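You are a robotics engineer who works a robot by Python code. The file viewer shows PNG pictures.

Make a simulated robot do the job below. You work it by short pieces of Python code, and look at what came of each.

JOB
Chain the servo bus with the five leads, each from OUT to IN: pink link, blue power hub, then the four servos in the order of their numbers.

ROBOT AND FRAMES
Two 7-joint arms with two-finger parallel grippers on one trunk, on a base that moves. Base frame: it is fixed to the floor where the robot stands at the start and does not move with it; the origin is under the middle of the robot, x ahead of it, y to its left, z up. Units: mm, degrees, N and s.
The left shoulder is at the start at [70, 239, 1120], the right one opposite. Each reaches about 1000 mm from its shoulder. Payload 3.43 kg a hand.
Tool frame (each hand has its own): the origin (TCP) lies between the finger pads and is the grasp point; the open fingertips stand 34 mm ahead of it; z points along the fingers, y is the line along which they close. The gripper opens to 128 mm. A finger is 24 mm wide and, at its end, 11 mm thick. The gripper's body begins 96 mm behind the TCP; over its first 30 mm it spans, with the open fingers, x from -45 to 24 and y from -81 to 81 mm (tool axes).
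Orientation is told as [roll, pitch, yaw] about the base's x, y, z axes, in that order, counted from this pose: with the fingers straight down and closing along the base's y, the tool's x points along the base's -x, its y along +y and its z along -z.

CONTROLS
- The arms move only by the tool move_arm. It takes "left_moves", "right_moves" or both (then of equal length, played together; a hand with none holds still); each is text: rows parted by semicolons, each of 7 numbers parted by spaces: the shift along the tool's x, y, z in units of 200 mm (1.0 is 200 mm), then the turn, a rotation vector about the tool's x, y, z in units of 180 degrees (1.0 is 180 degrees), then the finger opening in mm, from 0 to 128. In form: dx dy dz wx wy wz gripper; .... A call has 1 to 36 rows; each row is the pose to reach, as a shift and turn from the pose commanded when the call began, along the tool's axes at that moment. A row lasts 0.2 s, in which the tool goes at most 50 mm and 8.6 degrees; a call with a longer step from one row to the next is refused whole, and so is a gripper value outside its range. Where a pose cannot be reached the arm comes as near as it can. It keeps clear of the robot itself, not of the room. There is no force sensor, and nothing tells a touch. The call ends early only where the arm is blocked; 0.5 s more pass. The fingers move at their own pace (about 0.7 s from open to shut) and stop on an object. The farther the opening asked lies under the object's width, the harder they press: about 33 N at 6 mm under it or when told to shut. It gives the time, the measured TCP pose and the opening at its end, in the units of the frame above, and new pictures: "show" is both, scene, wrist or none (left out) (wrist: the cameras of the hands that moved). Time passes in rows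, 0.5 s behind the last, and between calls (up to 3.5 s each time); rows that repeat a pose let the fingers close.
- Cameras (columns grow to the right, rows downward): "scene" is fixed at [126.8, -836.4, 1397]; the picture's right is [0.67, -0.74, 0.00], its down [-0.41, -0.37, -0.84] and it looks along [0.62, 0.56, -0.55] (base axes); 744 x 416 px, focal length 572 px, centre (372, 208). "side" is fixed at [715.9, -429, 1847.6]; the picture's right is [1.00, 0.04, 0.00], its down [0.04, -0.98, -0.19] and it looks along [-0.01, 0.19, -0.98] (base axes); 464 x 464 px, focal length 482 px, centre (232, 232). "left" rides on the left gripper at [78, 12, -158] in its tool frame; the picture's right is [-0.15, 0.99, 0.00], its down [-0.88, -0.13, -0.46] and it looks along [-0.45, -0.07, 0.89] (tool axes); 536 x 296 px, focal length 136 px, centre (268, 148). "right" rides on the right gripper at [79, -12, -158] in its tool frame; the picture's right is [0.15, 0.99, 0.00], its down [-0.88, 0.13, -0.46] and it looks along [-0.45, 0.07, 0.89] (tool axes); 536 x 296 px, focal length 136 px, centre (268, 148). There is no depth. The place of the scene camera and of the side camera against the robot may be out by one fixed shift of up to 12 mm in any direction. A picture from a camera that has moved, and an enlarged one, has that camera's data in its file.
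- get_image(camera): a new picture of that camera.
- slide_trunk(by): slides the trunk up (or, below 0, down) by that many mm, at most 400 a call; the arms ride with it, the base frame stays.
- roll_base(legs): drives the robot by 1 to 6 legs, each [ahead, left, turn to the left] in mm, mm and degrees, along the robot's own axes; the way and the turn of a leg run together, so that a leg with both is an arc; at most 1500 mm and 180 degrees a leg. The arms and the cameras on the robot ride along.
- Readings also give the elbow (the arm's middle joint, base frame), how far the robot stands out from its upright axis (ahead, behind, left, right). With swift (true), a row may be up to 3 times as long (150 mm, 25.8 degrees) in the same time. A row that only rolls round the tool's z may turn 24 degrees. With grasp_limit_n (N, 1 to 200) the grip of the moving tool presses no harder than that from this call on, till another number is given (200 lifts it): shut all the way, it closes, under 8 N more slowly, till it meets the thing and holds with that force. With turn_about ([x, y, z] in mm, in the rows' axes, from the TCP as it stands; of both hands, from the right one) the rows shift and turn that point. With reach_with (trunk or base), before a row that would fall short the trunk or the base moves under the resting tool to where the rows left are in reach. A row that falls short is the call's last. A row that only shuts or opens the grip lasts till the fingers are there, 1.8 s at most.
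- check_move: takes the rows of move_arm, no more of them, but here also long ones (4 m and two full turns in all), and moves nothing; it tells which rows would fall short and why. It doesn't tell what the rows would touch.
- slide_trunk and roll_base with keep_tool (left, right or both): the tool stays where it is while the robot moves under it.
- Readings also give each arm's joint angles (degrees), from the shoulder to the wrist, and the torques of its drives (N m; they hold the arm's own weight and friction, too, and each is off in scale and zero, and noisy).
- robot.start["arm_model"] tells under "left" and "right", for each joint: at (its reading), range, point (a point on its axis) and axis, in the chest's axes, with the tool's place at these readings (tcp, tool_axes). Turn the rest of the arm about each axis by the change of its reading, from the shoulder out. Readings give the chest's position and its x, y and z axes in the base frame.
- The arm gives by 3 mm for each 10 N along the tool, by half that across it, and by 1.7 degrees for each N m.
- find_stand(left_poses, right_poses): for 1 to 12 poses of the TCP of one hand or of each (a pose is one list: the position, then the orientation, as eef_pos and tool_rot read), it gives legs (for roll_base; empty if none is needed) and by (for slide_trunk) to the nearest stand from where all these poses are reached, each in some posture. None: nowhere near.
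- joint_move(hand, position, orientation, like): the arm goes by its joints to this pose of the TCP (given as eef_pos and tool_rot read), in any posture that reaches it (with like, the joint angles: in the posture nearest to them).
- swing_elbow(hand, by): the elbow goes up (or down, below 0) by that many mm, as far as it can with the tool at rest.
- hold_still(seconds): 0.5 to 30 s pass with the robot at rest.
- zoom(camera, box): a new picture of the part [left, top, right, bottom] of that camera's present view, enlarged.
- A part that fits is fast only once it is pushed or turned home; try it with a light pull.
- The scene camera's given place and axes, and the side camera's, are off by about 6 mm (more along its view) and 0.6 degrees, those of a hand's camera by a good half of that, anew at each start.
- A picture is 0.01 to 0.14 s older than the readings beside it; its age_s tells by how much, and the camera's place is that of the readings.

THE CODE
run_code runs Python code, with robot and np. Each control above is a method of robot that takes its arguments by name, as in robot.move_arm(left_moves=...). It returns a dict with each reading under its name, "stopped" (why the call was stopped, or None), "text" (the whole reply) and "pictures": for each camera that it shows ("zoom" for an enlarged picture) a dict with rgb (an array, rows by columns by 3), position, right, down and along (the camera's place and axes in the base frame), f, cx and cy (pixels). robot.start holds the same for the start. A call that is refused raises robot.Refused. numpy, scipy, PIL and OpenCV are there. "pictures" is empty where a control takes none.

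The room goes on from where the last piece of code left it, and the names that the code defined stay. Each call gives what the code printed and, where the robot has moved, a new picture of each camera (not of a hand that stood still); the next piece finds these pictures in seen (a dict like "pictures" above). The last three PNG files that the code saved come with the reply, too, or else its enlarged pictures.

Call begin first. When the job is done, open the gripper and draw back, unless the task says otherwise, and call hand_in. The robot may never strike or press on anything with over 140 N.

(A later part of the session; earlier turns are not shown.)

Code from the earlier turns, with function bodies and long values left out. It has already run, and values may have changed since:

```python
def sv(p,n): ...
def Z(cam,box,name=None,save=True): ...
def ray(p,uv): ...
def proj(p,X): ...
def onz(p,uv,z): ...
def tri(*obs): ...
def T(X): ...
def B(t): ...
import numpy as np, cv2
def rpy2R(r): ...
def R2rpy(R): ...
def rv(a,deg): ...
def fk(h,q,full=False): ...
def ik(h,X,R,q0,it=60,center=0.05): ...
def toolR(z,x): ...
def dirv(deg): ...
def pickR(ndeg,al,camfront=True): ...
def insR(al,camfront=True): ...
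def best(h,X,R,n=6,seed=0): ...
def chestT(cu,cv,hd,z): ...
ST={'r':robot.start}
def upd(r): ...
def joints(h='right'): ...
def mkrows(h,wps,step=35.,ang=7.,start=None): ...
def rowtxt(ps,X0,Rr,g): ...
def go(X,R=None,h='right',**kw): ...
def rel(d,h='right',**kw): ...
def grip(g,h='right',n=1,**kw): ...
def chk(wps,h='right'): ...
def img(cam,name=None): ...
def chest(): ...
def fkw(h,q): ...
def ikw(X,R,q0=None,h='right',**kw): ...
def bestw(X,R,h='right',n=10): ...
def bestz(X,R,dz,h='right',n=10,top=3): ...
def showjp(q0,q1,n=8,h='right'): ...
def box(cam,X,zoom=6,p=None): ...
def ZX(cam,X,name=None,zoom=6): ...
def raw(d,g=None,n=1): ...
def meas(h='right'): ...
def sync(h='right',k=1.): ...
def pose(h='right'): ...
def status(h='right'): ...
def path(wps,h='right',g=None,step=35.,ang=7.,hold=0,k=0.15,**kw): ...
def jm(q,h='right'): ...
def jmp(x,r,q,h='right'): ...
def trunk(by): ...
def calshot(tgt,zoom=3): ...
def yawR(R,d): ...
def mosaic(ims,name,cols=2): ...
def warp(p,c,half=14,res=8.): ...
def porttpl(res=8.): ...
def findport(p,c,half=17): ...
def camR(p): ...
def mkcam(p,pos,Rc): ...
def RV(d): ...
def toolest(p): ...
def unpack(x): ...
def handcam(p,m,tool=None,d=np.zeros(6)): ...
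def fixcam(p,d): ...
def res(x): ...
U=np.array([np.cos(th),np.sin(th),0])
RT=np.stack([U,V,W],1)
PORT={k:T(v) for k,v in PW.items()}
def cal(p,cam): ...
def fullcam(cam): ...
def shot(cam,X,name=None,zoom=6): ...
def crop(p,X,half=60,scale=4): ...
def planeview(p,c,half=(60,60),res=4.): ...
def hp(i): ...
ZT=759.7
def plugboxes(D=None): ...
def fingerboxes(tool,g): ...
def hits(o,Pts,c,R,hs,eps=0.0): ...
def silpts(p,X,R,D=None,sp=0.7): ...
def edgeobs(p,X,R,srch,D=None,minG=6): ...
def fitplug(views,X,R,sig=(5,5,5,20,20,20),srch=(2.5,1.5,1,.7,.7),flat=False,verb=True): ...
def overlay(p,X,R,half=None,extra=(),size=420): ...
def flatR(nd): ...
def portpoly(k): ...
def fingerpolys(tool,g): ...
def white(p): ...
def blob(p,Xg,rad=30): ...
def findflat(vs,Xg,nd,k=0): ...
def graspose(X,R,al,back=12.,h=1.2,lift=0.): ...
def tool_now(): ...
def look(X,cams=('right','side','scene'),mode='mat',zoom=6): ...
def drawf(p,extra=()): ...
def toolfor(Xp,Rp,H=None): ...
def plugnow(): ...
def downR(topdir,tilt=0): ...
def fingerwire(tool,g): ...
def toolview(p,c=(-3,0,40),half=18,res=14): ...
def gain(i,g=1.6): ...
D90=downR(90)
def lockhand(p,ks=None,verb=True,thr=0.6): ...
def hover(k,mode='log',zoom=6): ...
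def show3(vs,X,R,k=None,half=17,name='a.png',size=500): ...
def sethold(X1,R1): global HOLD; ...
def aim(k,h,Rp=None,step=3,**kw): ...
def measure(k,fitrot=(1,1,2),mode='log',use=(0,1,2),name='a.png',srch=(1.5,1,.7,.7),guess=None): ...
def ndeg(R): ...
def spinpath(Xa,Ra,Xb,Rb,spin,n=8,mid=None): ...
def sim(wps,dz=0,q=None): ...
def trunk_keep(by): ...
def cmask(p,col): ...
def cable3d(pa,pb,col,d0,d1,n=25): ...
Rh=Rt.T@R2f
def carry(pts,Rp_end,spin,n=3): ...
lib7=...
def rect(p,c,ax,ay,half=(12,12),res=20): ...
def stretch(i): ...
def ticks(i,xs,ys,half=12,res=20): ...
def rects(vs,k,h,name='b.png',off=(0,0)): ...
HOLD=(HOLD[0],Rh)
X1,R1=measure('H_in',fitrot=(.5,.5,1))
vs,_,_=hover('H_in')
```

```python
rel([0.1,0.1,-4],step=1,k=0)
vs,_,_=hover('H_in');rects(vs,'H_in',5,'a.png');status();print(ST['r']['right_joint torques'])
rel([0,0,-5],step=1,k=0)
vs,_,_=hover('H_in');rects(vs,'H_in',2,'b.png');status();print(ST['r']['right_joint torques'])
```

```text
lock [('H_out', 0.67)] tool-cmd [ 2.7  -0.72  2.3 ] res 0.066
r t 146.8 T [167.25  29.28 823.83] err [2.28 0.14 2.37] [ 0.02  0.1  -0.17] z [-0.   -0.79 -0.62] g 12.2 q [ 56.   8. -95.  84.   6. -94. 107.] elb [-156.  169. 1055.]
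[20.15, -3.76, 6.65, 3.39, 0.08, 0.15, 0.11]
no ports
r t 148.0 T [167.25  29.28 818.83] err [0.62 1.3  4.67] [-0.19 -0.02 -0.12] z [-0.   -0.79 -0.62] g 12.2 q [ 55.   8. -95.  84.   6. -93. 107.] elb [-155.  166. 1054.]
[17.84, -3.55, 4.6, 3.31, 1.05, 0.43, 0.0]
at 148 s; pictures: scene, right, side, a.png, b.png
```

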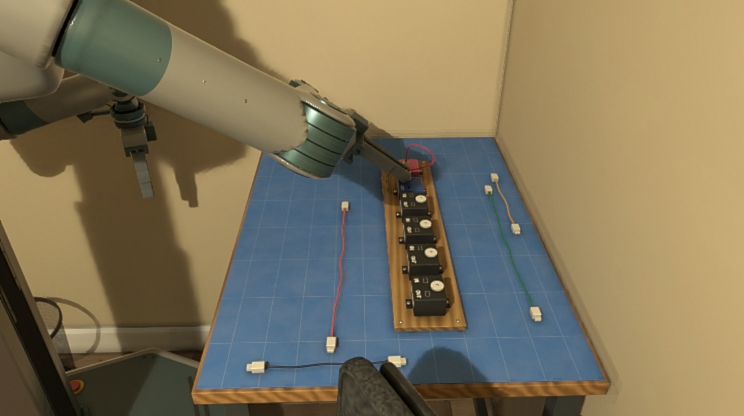

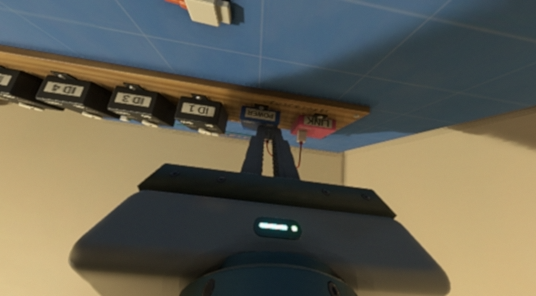

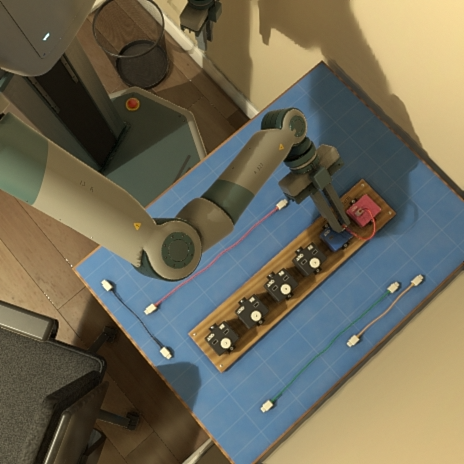

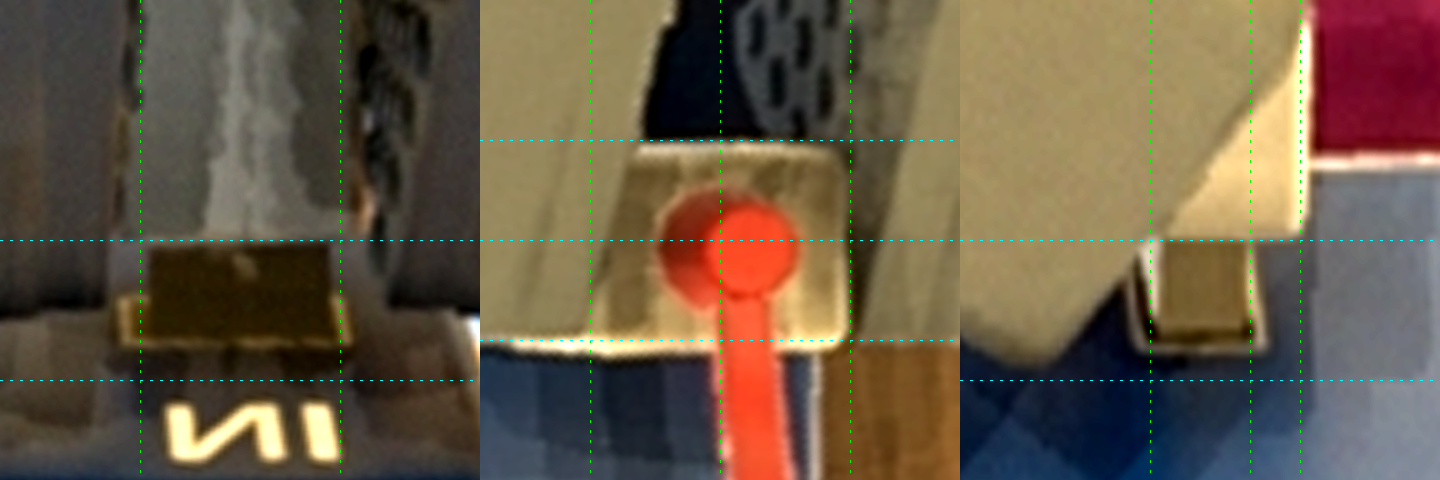

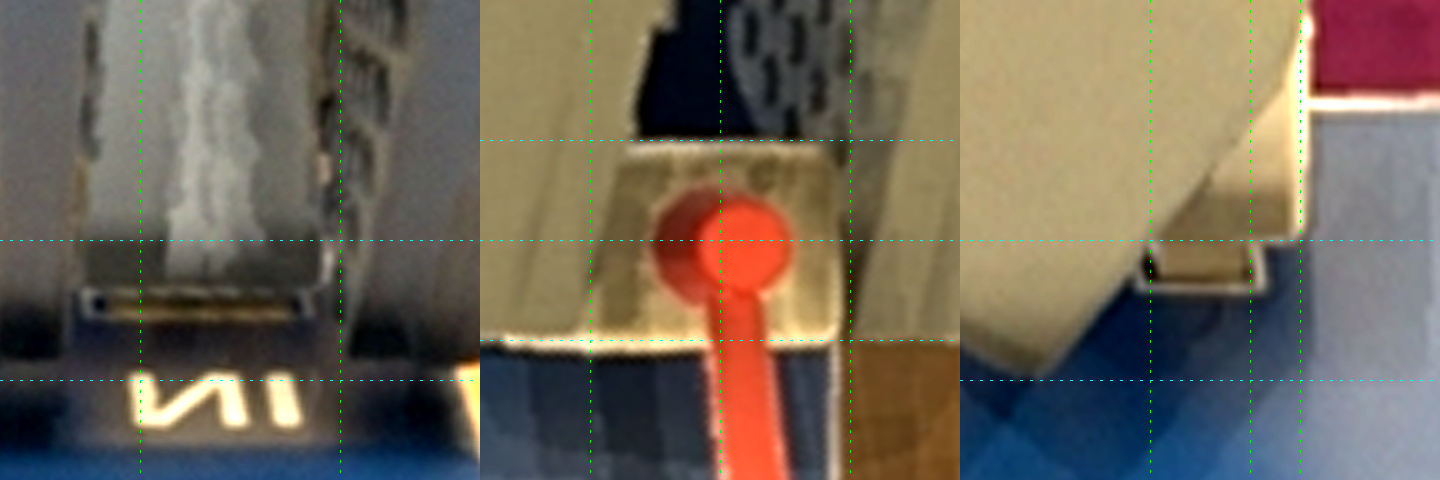

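```python
def depth(k,name=None,guess=1.,ref=None):
    """height of the plug's front face above the device, from the scene picture (plug assumed centred)"""
    vs,_,_=hover(k);ST['vs']=vs
    if name: rects(vs,k,0,name)
    Xm=meas()[0];print('tq',ST['r']['right_joint torques'],'lag',(Xm-pose()[0])@RT)
rel([0,0,3.2],step=2,k=0);grip(19);rel([0,-4.5,5.5],step=2,k=0);grip(0)
depth('H_in','a.png')
rel([0,0,-11],step=1.5,k=0);depth('H_in','b.png')
rel([0,0,8.5],step=2,k=0);rel([0,0,2.2],step=1,k=0);depth('H_in','c.png');status()
```

```text
lock [('H_out', 0.8)] tool-cmd [ 1.95  0.3  -0.48] res 0.06
tq [23.44, -1.88, 7.09, 4.08, -0.73, -0.67, 0.05] lag [ 1.25  0.51 -0.33]
no ports
tq [11.64, -1.23, 1.64, 1.43, 2.87, 0.9, 0.1] lag [1.43 1.72 8.07]
lock [('H_out', 0.82)] tool-cmd [ 2.24  0.67 -1.31] res 0.078
tq [27.44, -3.08, 8.54, 4.48, -1.61, -0.83, 0.08] lag [ 0.95  1.36 -1.93]
r t 154.8 T [167.25  24.78 827.23] err [ 0.95  1.36 -1.93] [0.31 0.1  0.13] z [-0.   -0.79 -0.62] g 12.0 q [ 56.   8. -94.  84.   7. -93. 107.] elb [-155.  169. 1057.]
at 155 s; pictures: scene, right, side, a.png, b.png, c.png
```

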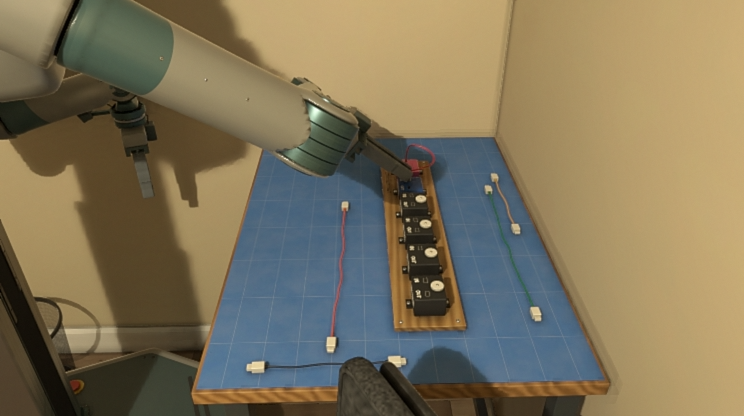

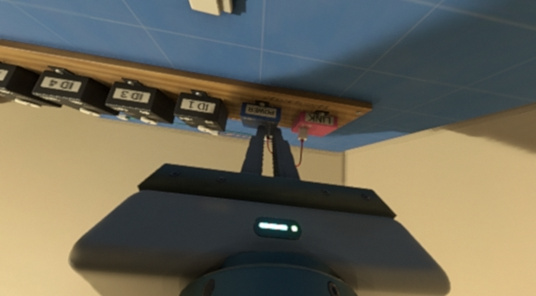

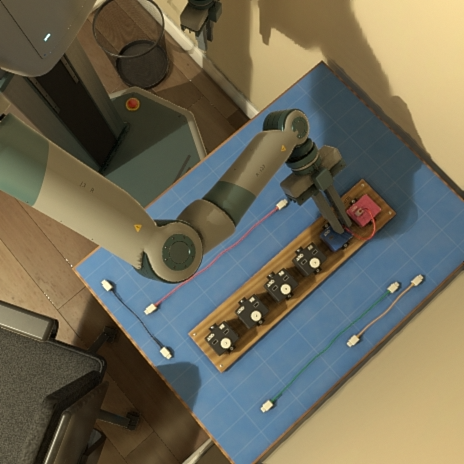

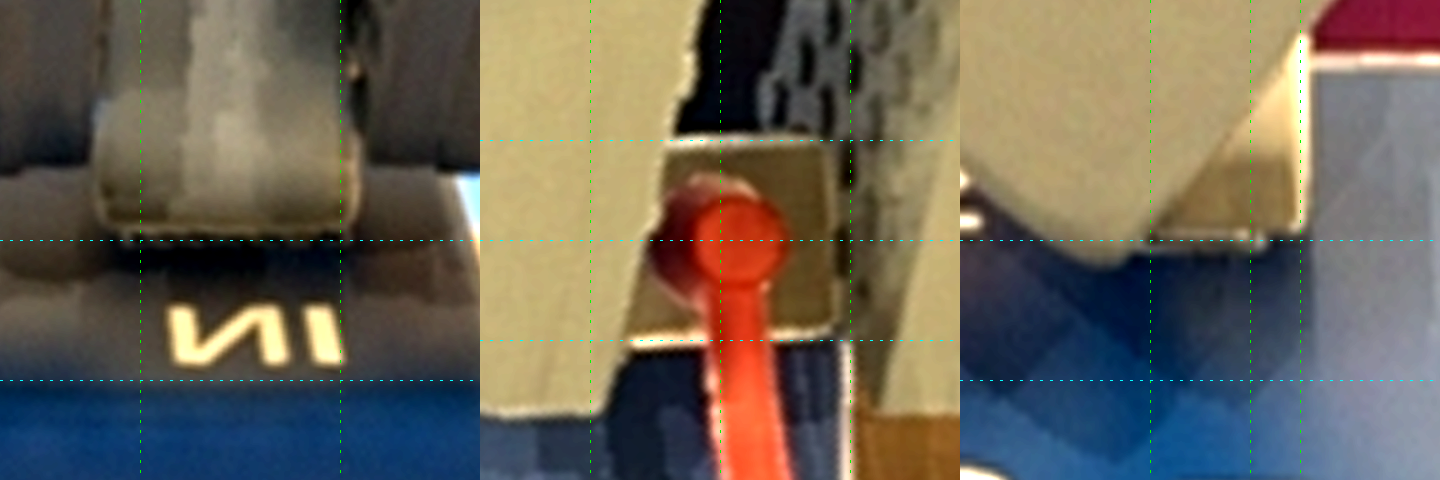

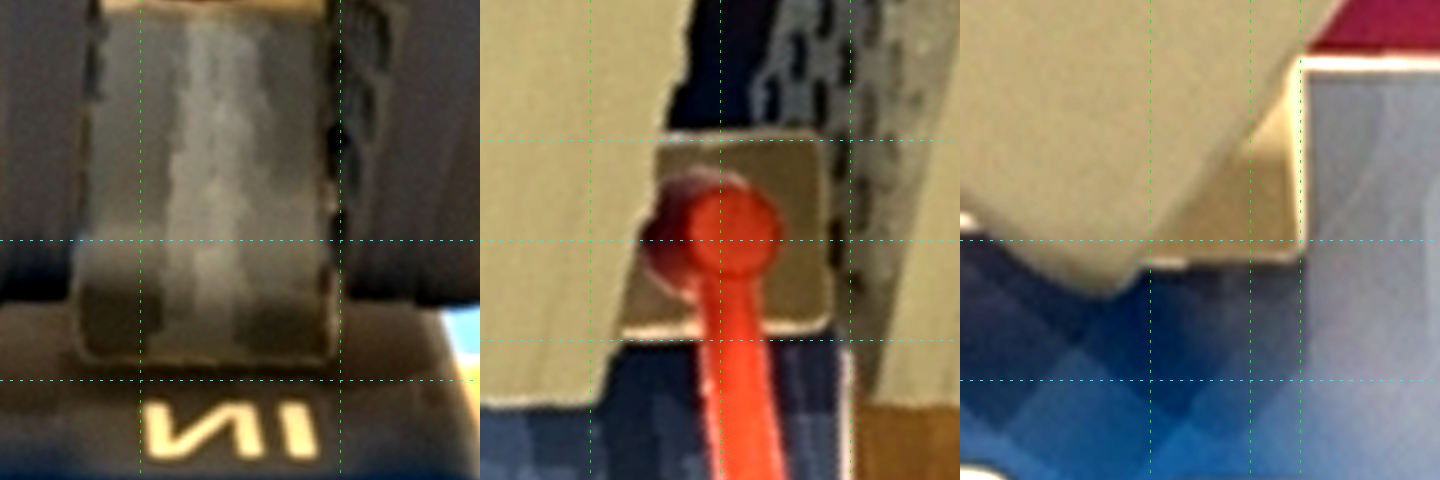

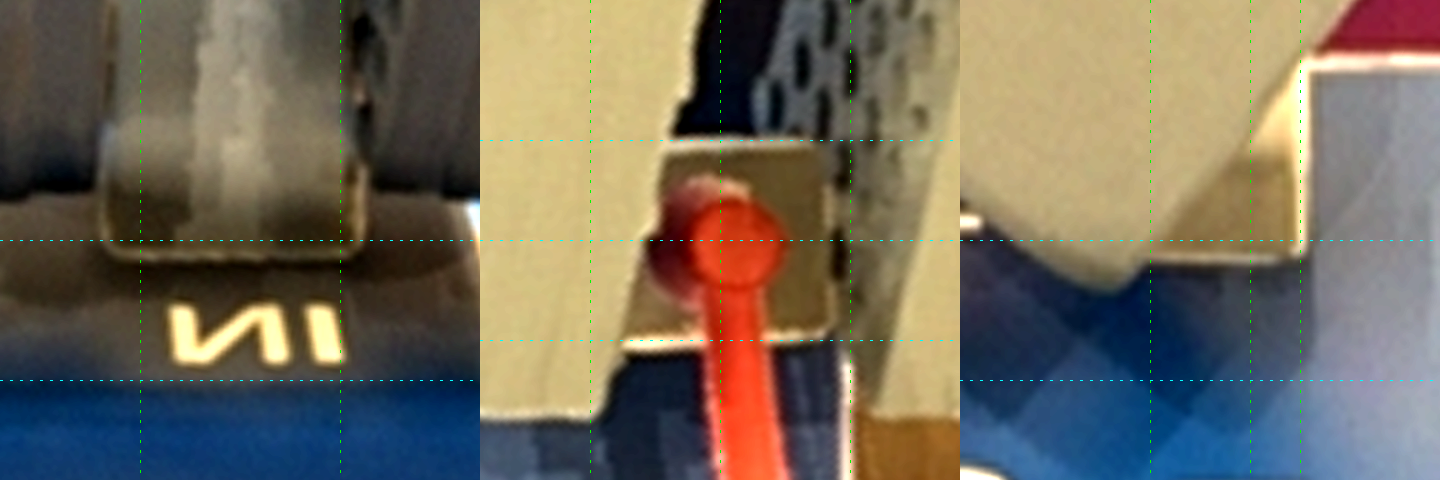

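```python
def release(g=24,back=60):
    rel([0,0,-5],step=2,k=0);rel([0,0,3],step=2,k=0);grip(g)
    X,R=pose();go(X-R[:,2]*back+[0,0,5],R,step=10);status()
def verify(k,name='a.png',use=(0,1,2)):
    Xs=B(PORT[k]);vs=look(Xs+[0,0,8],mode='log');vs[0]=lockhand(vs[0])
    for p in vs: p['zmin']=PORT[k][2]+.3
    X1,R1=fitplug([vs[i] for i in use],Xs,D90,sig=(2,1.5,2,2,2,2),srch=(1.5,1,.7,.7));print(k,T(X1)-PORT[k]);show3(vs,X1,R1,k,name=name)
release();verify('H_in')
b=shot('scene',B([190,-30,820]),'b',zoom=5)
```

```text
r t 158.8 T [167.35  71.85 867.11] err [ 0.48 -1.23 -0.31] [ 0.18 -0.02  0.16] z [ 0.   -0.79 -0.62] g 23.8 q [  57.    8.  -94.   94.    7. -103.  107.] elb [-155.  160. 1062.]
lock [('H_out', 0.87)] tool-cmd [ 1.42 -0.63 -0.12] res 0.069
plug [169.73  -0.17 791.59] n [-0.   -0.01 -1.  ] w [-1.   -0.02  0.  ]  right:73/0.11/-0.11 side:77/0.11/-0.05 scene:79/0.10/-0.10
H_in [-0.35 -0.17 -0.1 ]
at 159 s; pictures: scene, right, side, a.png, b.png
```

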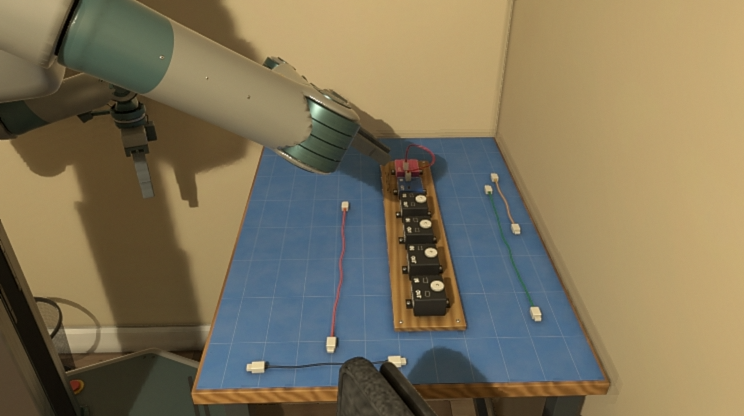

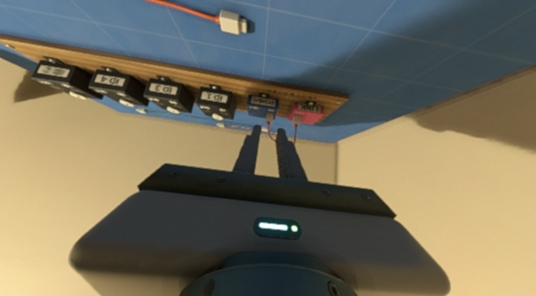

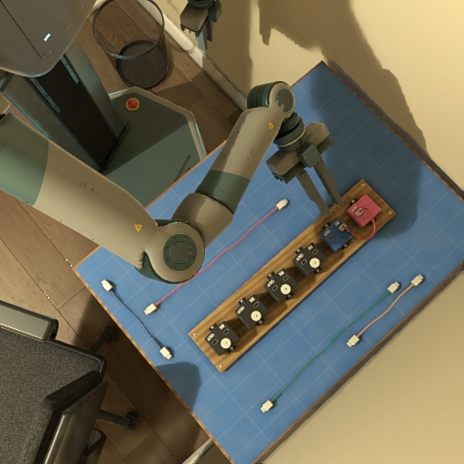

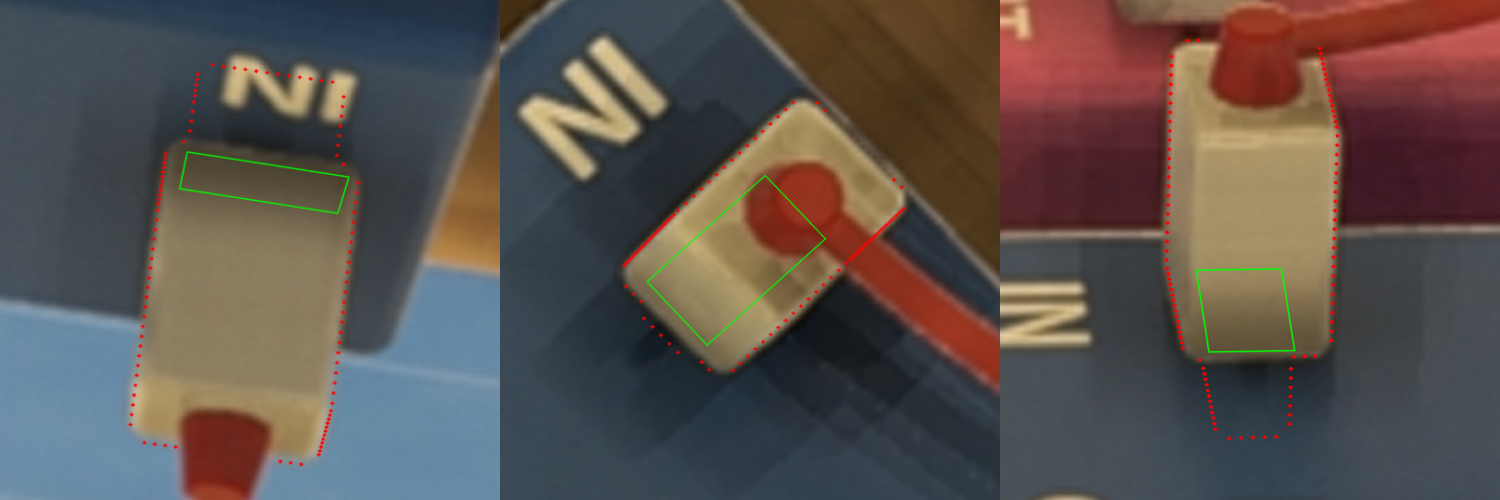

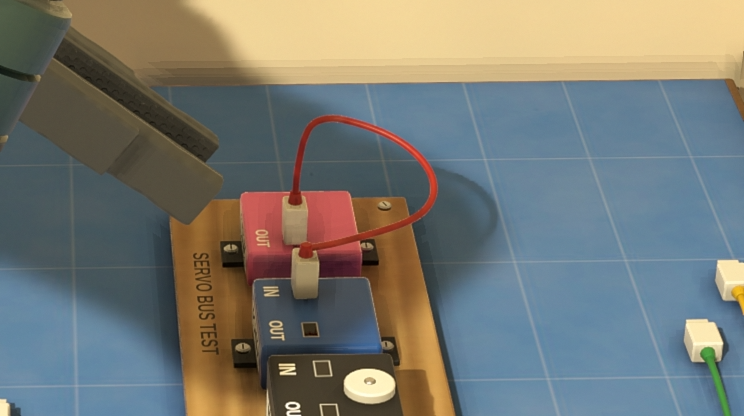

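```python
X,R=pose();go(B([150,140,900]),R);status()
PL={}
ims=[]
for k,g,nd in [('y+',[225,-200],0),('y-',[28,-200],180),('g+',[175,-177],0),('g-',[-205,-178],180),('o+',[118,130],0),('o-',[-257,143],180),('k+',[-304,248],90),('k-',[-297,51],-90)]:
    v2=look(B(g+[765]),cams=('side','scene'))
    try:
        PL[k]=findflat(v2,g,nd);ims+=[overlay(p,*PL[k],half=28,size=300) for p in v2]
    except Exception as e: print(k,'fail',e);ims+=[crop(p,B(g+[765]),75,2)['rgb'] for p in v2]
mosaic(ims,'a.png',4)
p1=shot('side',B([120,-240,760]),zoom=4);p2=shot('scene',B([120,-240,760]),zoom=4)
mosaic([ticks(planeview(p,[120,-240,ZT],(60,60),4),[],[-40,0,10,20,30],60,4) for p in (p1,p2)],'b.png')
```

```text
r t 160.0 T [150.37 140.1  900.18] err [2.08 0.57 1.02] [-0.01 -0.07  0.12] z [ 0.   -0.79 -0.62] g 23.8 q [  60.    6.  -99.  107.   12. -115.  116.] elb [-140.  157. 1080.]
plug [ 228.6  -196.71  764.25] n [ 1. -0.  0.] w [0.   1.   0.01]  side:109/0.10/-0.02 scene:96/0.07/-0.03
plug [  16.45 -196.51  764.47] n [-1.    0.01  0.01] w [-0.01 -1.   -0.01]  side:111/0.09/-0.01 scene:99/0.08/-0.01
plug [ 177.37 -172.63  764.25] n [ 1. -0. -0.] w [0.   1.   0.01]  side:109/0.07/-0.02 scene:97/0.09/-0.01
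plug [-214.66 -172.63  764.46] n [-1.    0.    0.01] w [-0. -1. -0.]  side:111/0.08/0.00 scene:101/0.06/0.04
plug [121.23 131.01 764.48] n [ 1.   -0.05 -0.  ] w [ 0.05  1.   -0.01]  side:108/0.07/-0.07 scene:93/0.07/0.02
plug [-270.47  147.68  764.79] n [-1.    0.05  0.01] w [-0.05 -1.    0.01]  side:111/0.12/-0.04 scene:100/0.05/-0.01
plug [-303.69  258.24  764.65] n [-0.03  1.    0.  ] w [-1.   -0.03 -0.  ]  side:109/0.13/-0.11 scene:99/0.12/0.12
plug [-298.52   46.55  764.47] n [ 0.03 -1.    0.01] w [1.   0.03 0.  ]  side:111/0.10/-0.02 scene:79/0.11/0.06
at 160 s; pictures: scene, right, side, a.png, b.png
```

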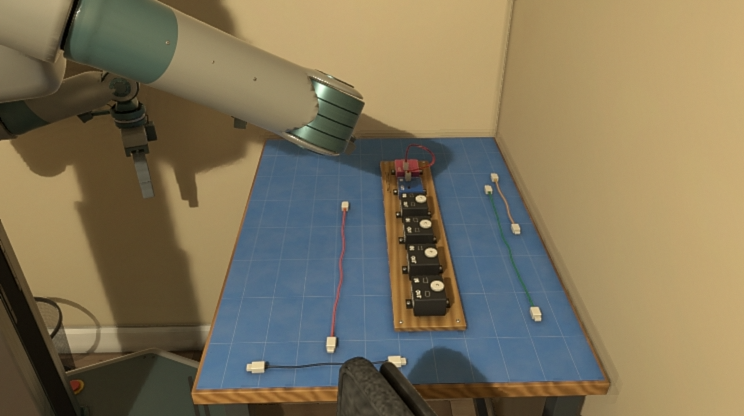

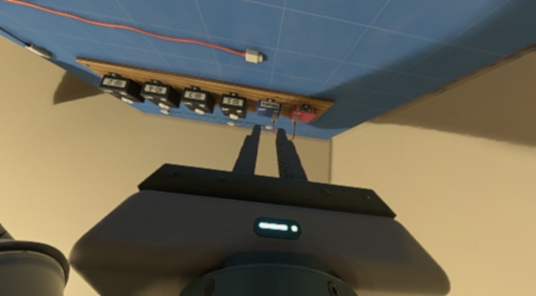

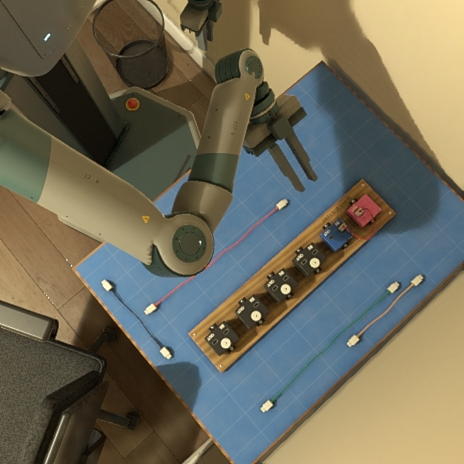

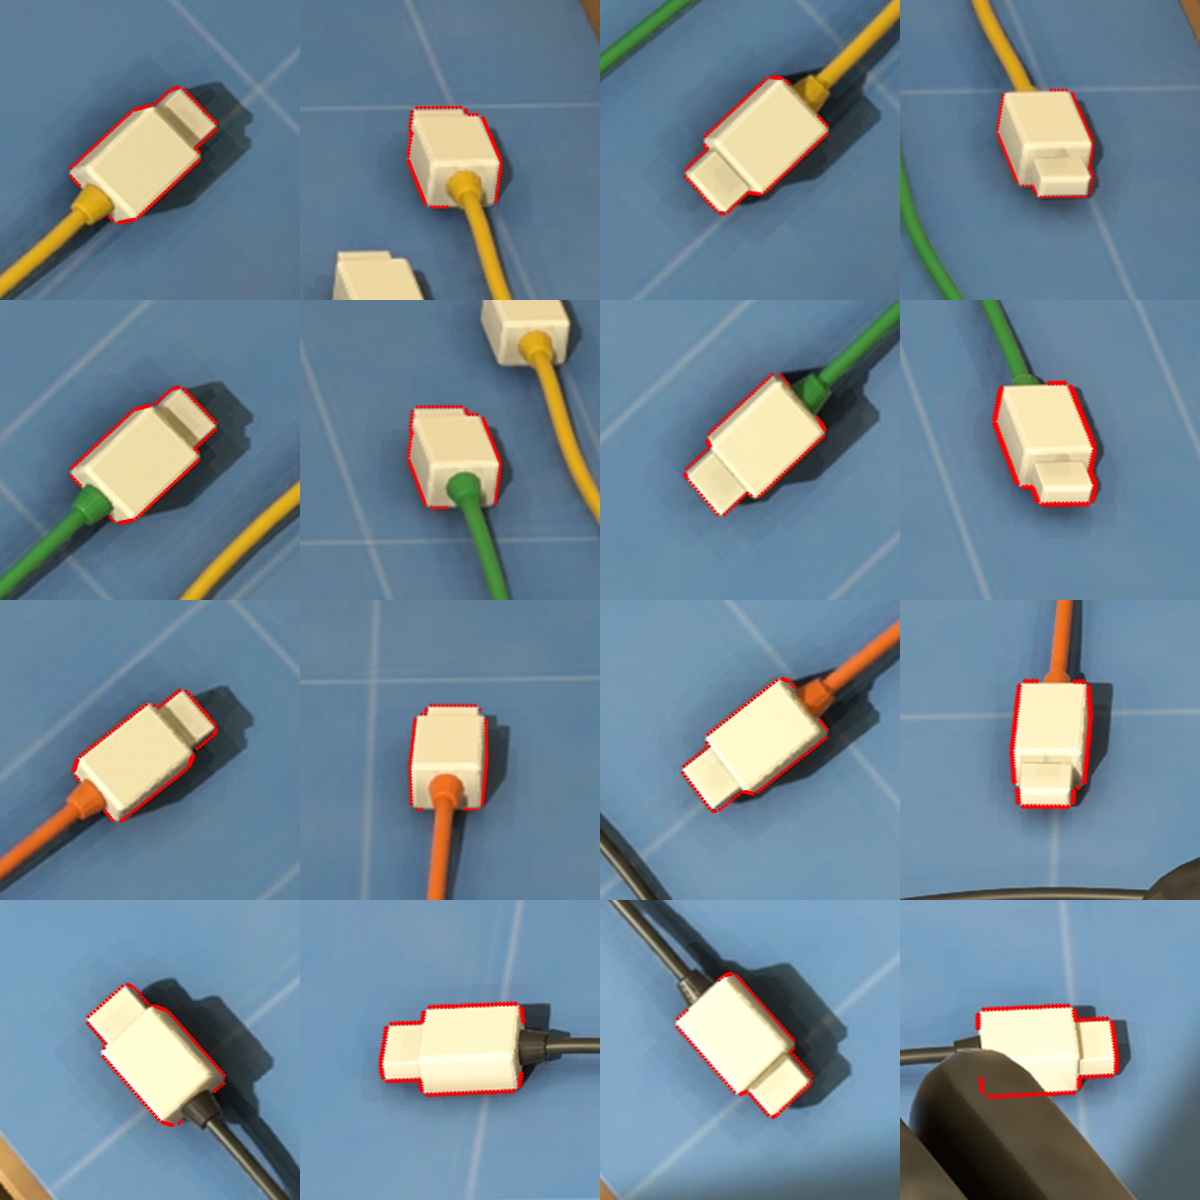

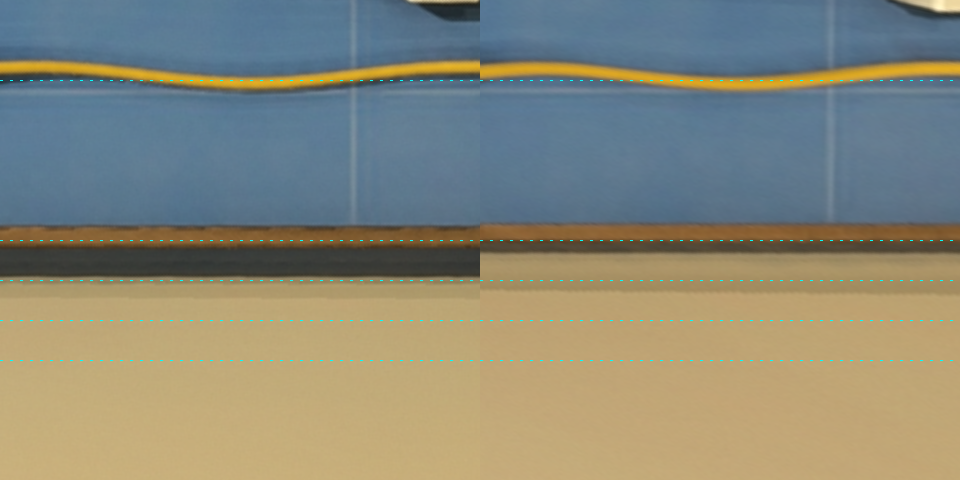

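```python
def bodypts(X,R):
    pts=[[x,y,z] for x in (-24,24) for y in (-86,86) for z in (-96,-165)]+[[-48,y,z] for y in (-22,22) for z in (-96,-135)]+[[100,y,z] for y in (-35,12) for z in (-145,-185)]+[[55*np.cos(a),55*np.sin(a),z] for a in np.arange(0,6.28,.785) for z in (-180,-280)]
    return T(X+np.array(pts,float)@R.T)
def clear(X,R):
    b=bodypts(X,R);ov=b[(np.abs(b[:,1])<45)&(b[:,0]>-240)&(b[:,0]<270)]
    return 'vmin %.0f umax %.0f zmin %.0f zmin_over_row %s'%(b[:,1].min(),b[:,0].max(),b[:,2].min(),ov[:,2].min().round() if len(ov) else None)
Xy,Ry=PL['y+'];Xy=Xy.copy();Xy[2]=ZT+5
cen=Xy-U*6
Rn=flatR(-24);Xn=cen+Rn[:,0]*6
Xg,Rg=graspose(Xn,Rn,58,back=11.5,h=1.0);print(T(Xg),clear(Xg,Rg))
print(ST['r']['chest position'])
bestz(Xg,Rg,-120,n=14,top=5)
X,R=pose()
w=spinpath(B([150,60,930]),R,Xg+RT@[-20,40,110],Rg,0);sim(w+[(Xg,Rg)],-120)
```

```text
[ 197.05 -185.33  788.89] vmin -236 umax 169 zmin 799 zmin_over_row 856.0
[321.8, 113.3, 1300.1]
   mg 43 [  72.   20. -100.   50.  -47.   13.  -51.] elb [-220.  100. 1049.]
   mg 42 [ 61.  19. -71.  50. -87.  25. -35.] elb [-224.  123.  990.]
   mg 35 [ 69.  20. -92.  50. 118. -16. 137.] elb [-224.  105. 1033.]
   mg 21 [ 46.  -2.  -1.  50.  43. -56. 126.] elb [-123.  205.  908.]
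[153.  34. 926.] [  68.   15.  -81.  110.   20. -108.  115.] e0 mg7 elb [-191.  110. 1031.] wr [ 127.  215. 1076.]
[157.   9. 922.] [ 62.  18. -72. 109.  16. -99. 123.] e0 mg16 elb [-219.  121.  996.] wr [ 104.  181. 1075.]
[160. -17. 918.] [ 56.  19. -62. 107.  16. -90. 130.] e0 mg25 elb [-237.  138.  961.] wr [  82.  145. 1071.]
[164. -43. 914.] [ 49.  19. -51. 104.  18. -82. 136.] e0 mg33 elb [-243.  159.  929.] wr [  61.  107. 1066.]
[167. -68. 911.] [ 45.  16. -40. 100.  22. -75. 140.] e0 mg32 elb [-237.  180.  903.] wr [  42.   67. 1058.]
[170. -94. 907.] [ 42.  13. -30.  94.  28. -70. 143.] e0 mg29 elb [-220.  195.  888.] wr [  24.   25. 1049.]
[ 174. -120.  903.] [ 42.   9. -21.  86.  36. -68. 146.] e0 mg26 elb [-198.  202.  885.] wr [   8.  -19. 1037.]
[ 177. -145.  899.] [ 44.   6. -12.  76.  43. -67. 150.] e0 mg22 elb [-175.  199.  894.] wr [  -6.  -64. 1024.]
[ 197. -185.  789.] [ 46.   2. -12.  50.  50. -52. 131.] e0 mg25 elb [-147.  193.  910.] wr [  14. -104.  914.]
at 160 s; pictures: none, as the robot has not moved
```

```python
X,R=pose();go(B([150,20,920]),R,g=40);trunk_keep(-120);status()
X,R=pose();w=spinpath(X,R,Xg+RT@[-20,40,100],Rg,0);chk(w+[(Xg,Rg)])
path(w);status()
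go(Xg+RT@[0,10,30],Rg,step=15);status();print(clear(*pose()))
a=shot('side',B([100,-200,850]),zoom=2.5);b=shot('scene',B([120,-200,830]),zoom=3);mosaic([a['rgb'],b['rgb']],'a.png')
```

```text
r t 163.7 T [150.57  21.17 920.27] err [0.39 0.91 0.23] [ 0.02 -0.01  0.06] z [ 0.   -0.79 -0.62] g 39.9 q [  75.   13.  -89.  106.   25. -110.  104.] elb [-173.  101. 1068.]
every row is in reach
r t 169.8 T [ 176.98 -145.12  888.7 ] err [-0.38  1.21 -1.1 ] [ 0.13 -0.15 -0.16] z [ 0.77 -0.35 -0.53] g 39.9 q [ 46.  15. -29.  77.  52. -57. 160.] elb [-233.  170.  910.]
r t 171.5 T [ 197.44 -175.25  818.92] err [2.23 0.46 0.18] [ 0.09 -0.13 -0.15] z [ 0.77 -0.35 -0.53] g 39.9 q [ 48.  10. -28.  60.  56. -48. 146.] elb [-193.  174.  914.]
vmin -226 umax 170 zmin 829 zmin_over_row 886.0
at 172 s; pictures: scene, right, left, side, a.png
```

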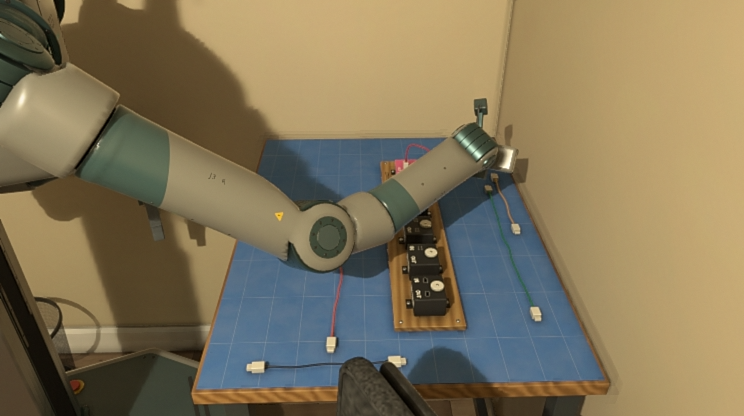

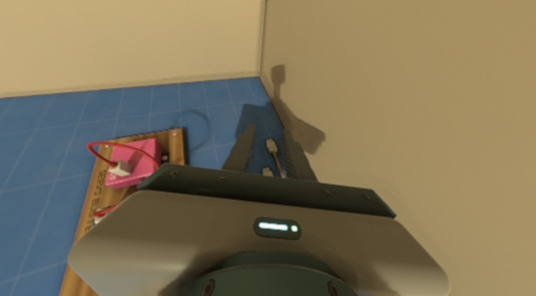

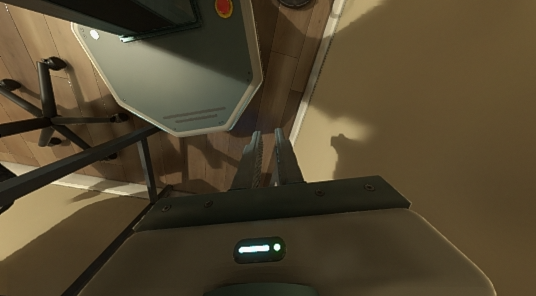

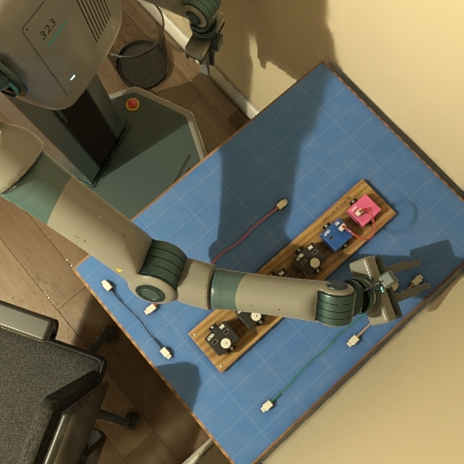

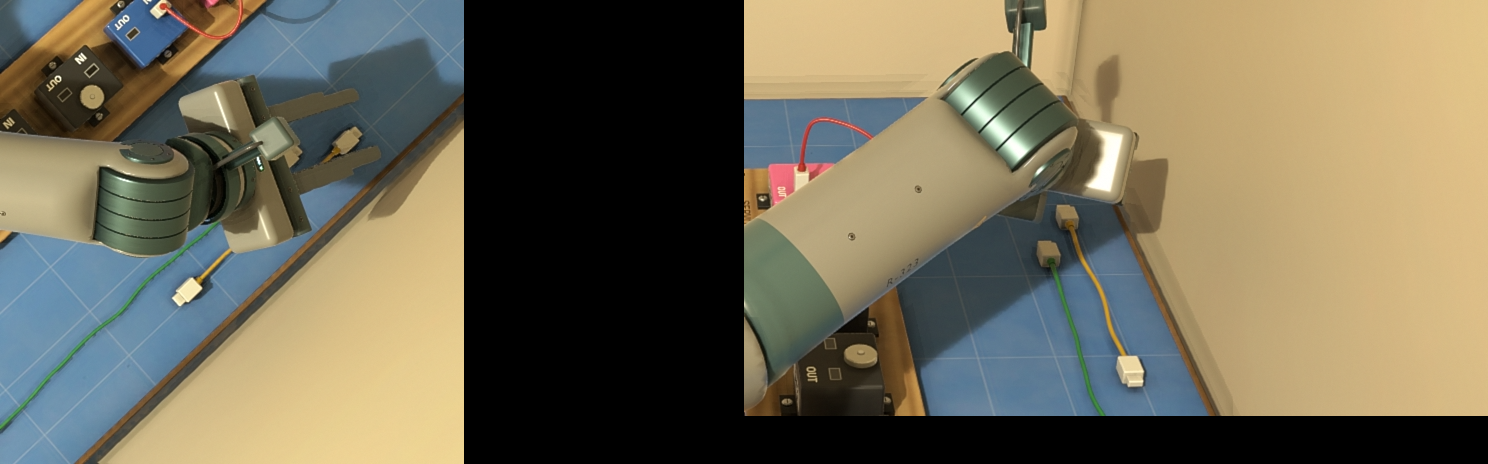

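```python
print(T(onz(a,(311,231),875)),T(onz(a,(280,243),890)))
Xg2=Xg+Rn[:,1]*6
go(Xg2+[0,0,6],Rg,step=8);status()
vs=look(Xy);X3,R3=fitplug(vs[:1],Xy,flatR(0),flat=True,srch=(3,2,1.5,1,.7,.7))
ims=[drawf(vs[0])]
go(Xg2,Rg,step=3)
for g in (34,28,22,17):
    grip(g,n=2);ims.append(drawf(look(Xy,cams=('right',))[0]))
ims.append(look(Xy,cams=('side',))[0]['rgb'][84:380])
mosaic(ims,'a.png');status()
```

```text
[ 110.91 -208.07  875.  ] [  82.28 -195.48  890.  ]
r t 172.8 T [ 199.76 -180.17  794.79] err [ 1.51 -1.8  -0.59] [ 0.02 -0.29 -0.06] z [ 0.78 -0.35 -0.53] g 39.9 q [ 48.   9. -29.  54.  60. -45. 141.] elb [-188.  174.  918.]
plug [ 228.87 -196.2   764.78] n [1.   0.01 0.  ] w [-0.01  1.    0.01]  right:105/0.12/-0.11
r t 176.5 T [ 199.79 -179.87  789.01] err [ 1.12  0.73 -0.51] [ 0.24 -0.06 -0.09] z [ 0.78 -0.35 -0.53] g 16.7 q [ 48.   9. -29.  54.  60. -45. 141.] elb [-184.  181.  914.]
at 177 s; pictures: scene, right, side, a.png
```

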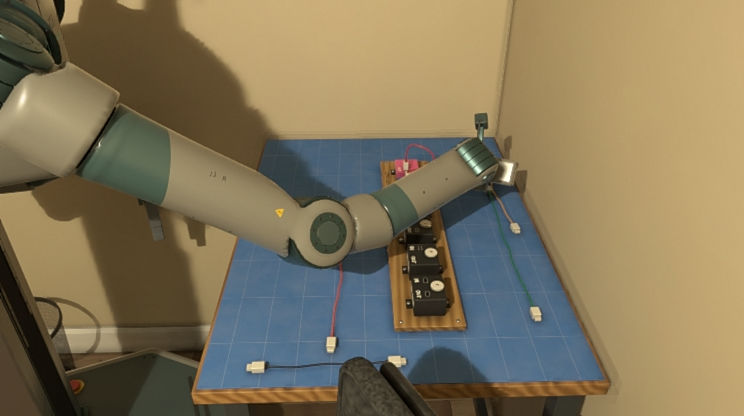

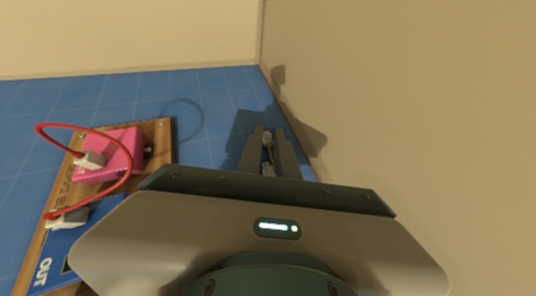

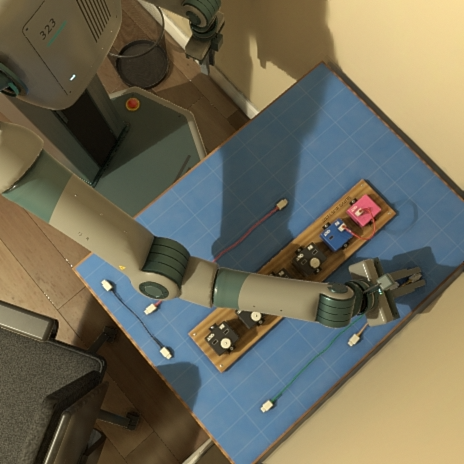

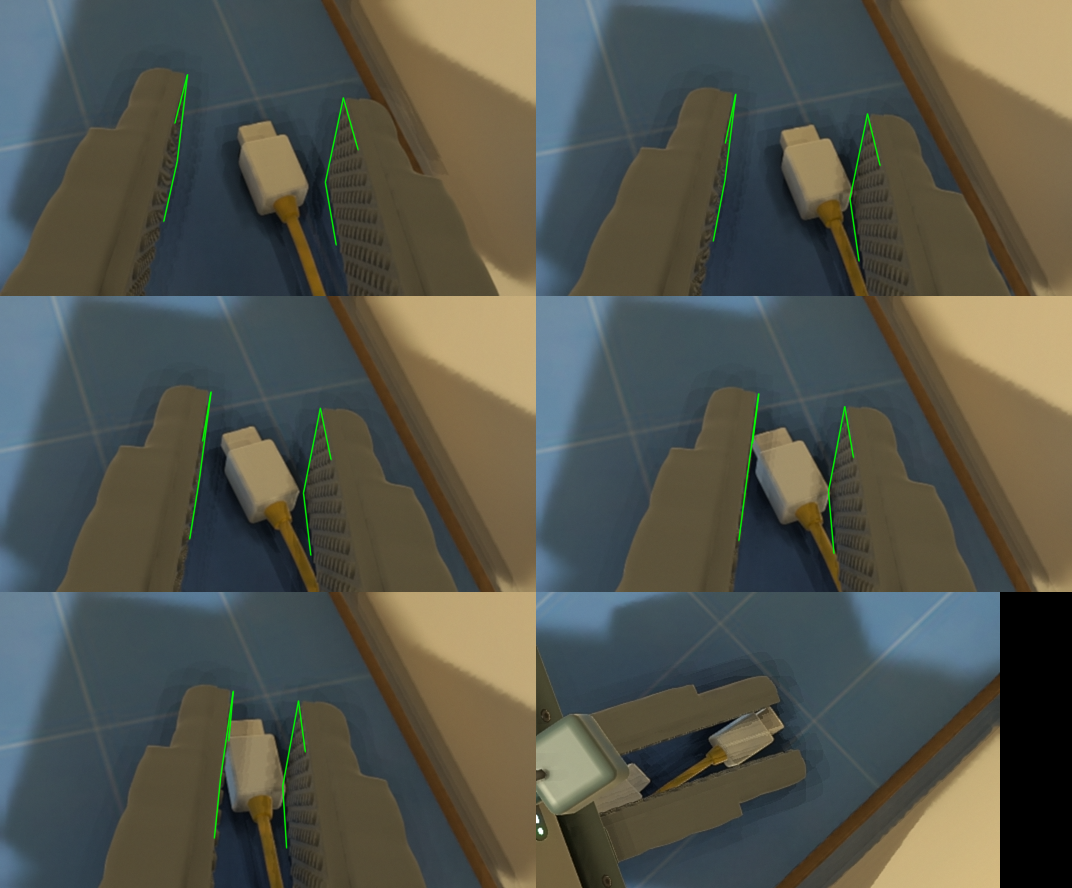

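```python
grip(13.5,n=2);grip(0,n=2);status()
ims=[p['rgb'] for p in look(Xy,cams=('right','side'))]
mosaic(ims,'a.png')
```

```text
r t 178.5 T [ 199.79 -179.87  789.01] err [ 0.77  0.65 -0.21] [ 0.09  0.12 -0.03] z [ 0.78 -0.35 -0.53] g 11.7 q [ 48.   9. -29.  54.  60. -45. 141.] elb [-183.  176.  914.]
at 179 s; pictures: scene, right, side, a.png
```

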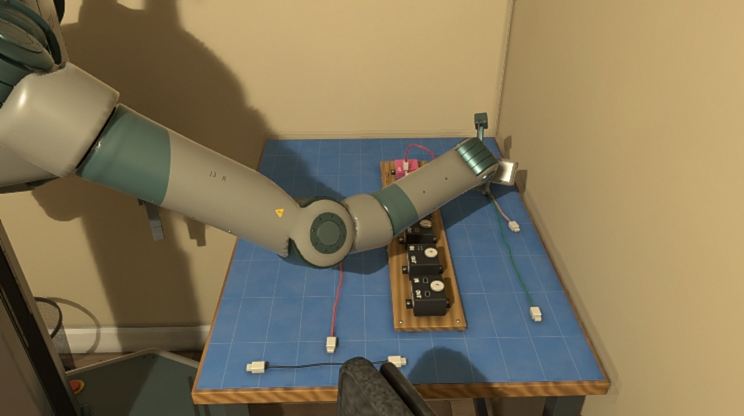

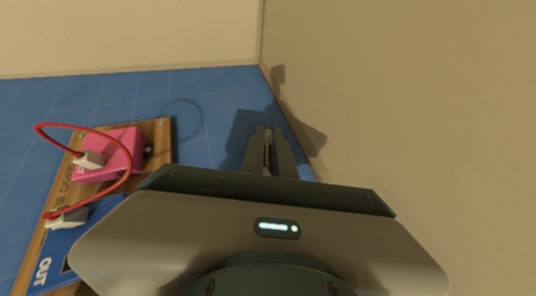

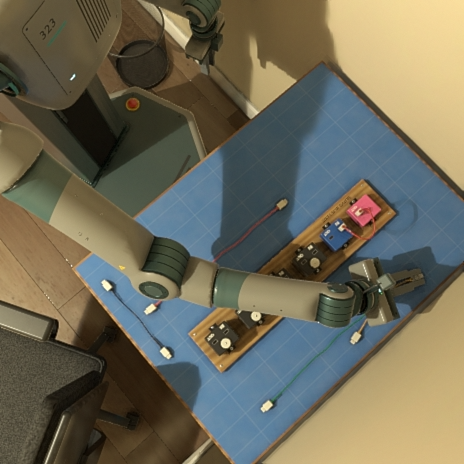

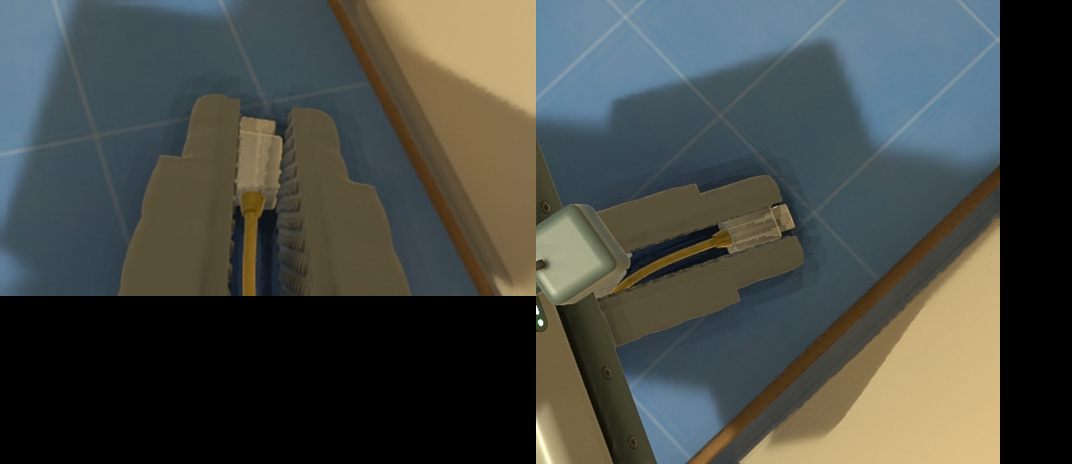

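```python
Xt,Rt=pose();t=Rt.T@(Xn-Xt);t[1]=0;Rh=Rt.T@Rn;HOLD=(t,Rh)
Xp,Rp=plugnow();vs=look(Xp,cams=('right','side'))
X1,R1=fitplug(vs,Xp,Rp,sig=(2,.7,.7,1,2,1),srch=(2.5,1.5,1,.7,.7));print(T(Xp))
mosaic([overlay(p,X1,R1) for p in vs],'b.png')
sethold(X1,R1);HOLD=(HOLD[0]*[1,0,1],Rh);print(HOLD[0])
rel([-15,15,40],step=10);rel([-45,25,70],step=15);trunk_keep(100);status()
wps=carry([[150,-125,895],[135,-100,895],[135,-85,880]],D90,0)
sim(wps[::2]);chk(wps);print([clear(*w) for w in wps[::2]])
```

```text
plug [ 232.43 -193.95  764.67] n [ 0.91 -0.41  0.  ] w [ 0.41  0.91 -0.  ]  right:21/0.03/0.03 side:36/0.08/-0.02
[ 230.57 -193.57  764.7 ]
[-1.85 -0.   43.04]
r t 184.1 T [ 141.04 -137.95  898.46] err [ 0.7   1.5  -0.26] [ 0.03 -0.03 -0.01] z [ 0.77 -0.35 -0.53] g 11.7 q [ 39.  17. -29.  74.  56. -50. 152.] elb [-264.  198.  976.]
[ 136. -127.  908.] [ 40.  18. -31.  80.  47. -54. 147.] e0 mg25 elb [-265.  197.  978.] wr [ -31.  -37. 1048.]
[ 128. -105.  926.] [ 43.  21. -40.  88.  36. -65. 137.] e0 mg35 elb [-276.  179.  999.] wr [  -4.    0. 1091.]
[125. -86. 929.] [ 49.  22. -51.  92.  30. -75. 123.] e0 mg40 elb [-269.  155. 1029.] wr [  34.   31. 1113.]
[127. -71. 925.] [ 57.  20. -63.  90.  30. -85. 105.] e0 mg30 elb [-243.  132. 1067.] wr [  81.   52. 1121.]
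[135. -61. 916.] [ 65.  16. -75.  84.  33. -91.  84.] e0 mg24 elb [-199.  117. 1105.] wr [ 135.   64. 1116.]
every row is in reach
['vmin -170 umax 110 zmin 923 zmin_over_row 926.0', 'vmin -141 umax 130 zmin 934 zmin_over_row 934.0', 'vmin -105 umax 153 zmin 949 zmin_over_row 949.0', 'vmin -67 umax 194 zmin 961 zmin_over_row 961.0', 'vmin -51 umax 221 zmin 984 zmin_over_row 984.0']
at 184 s; pictures: scene, right, left, side, b.png
```

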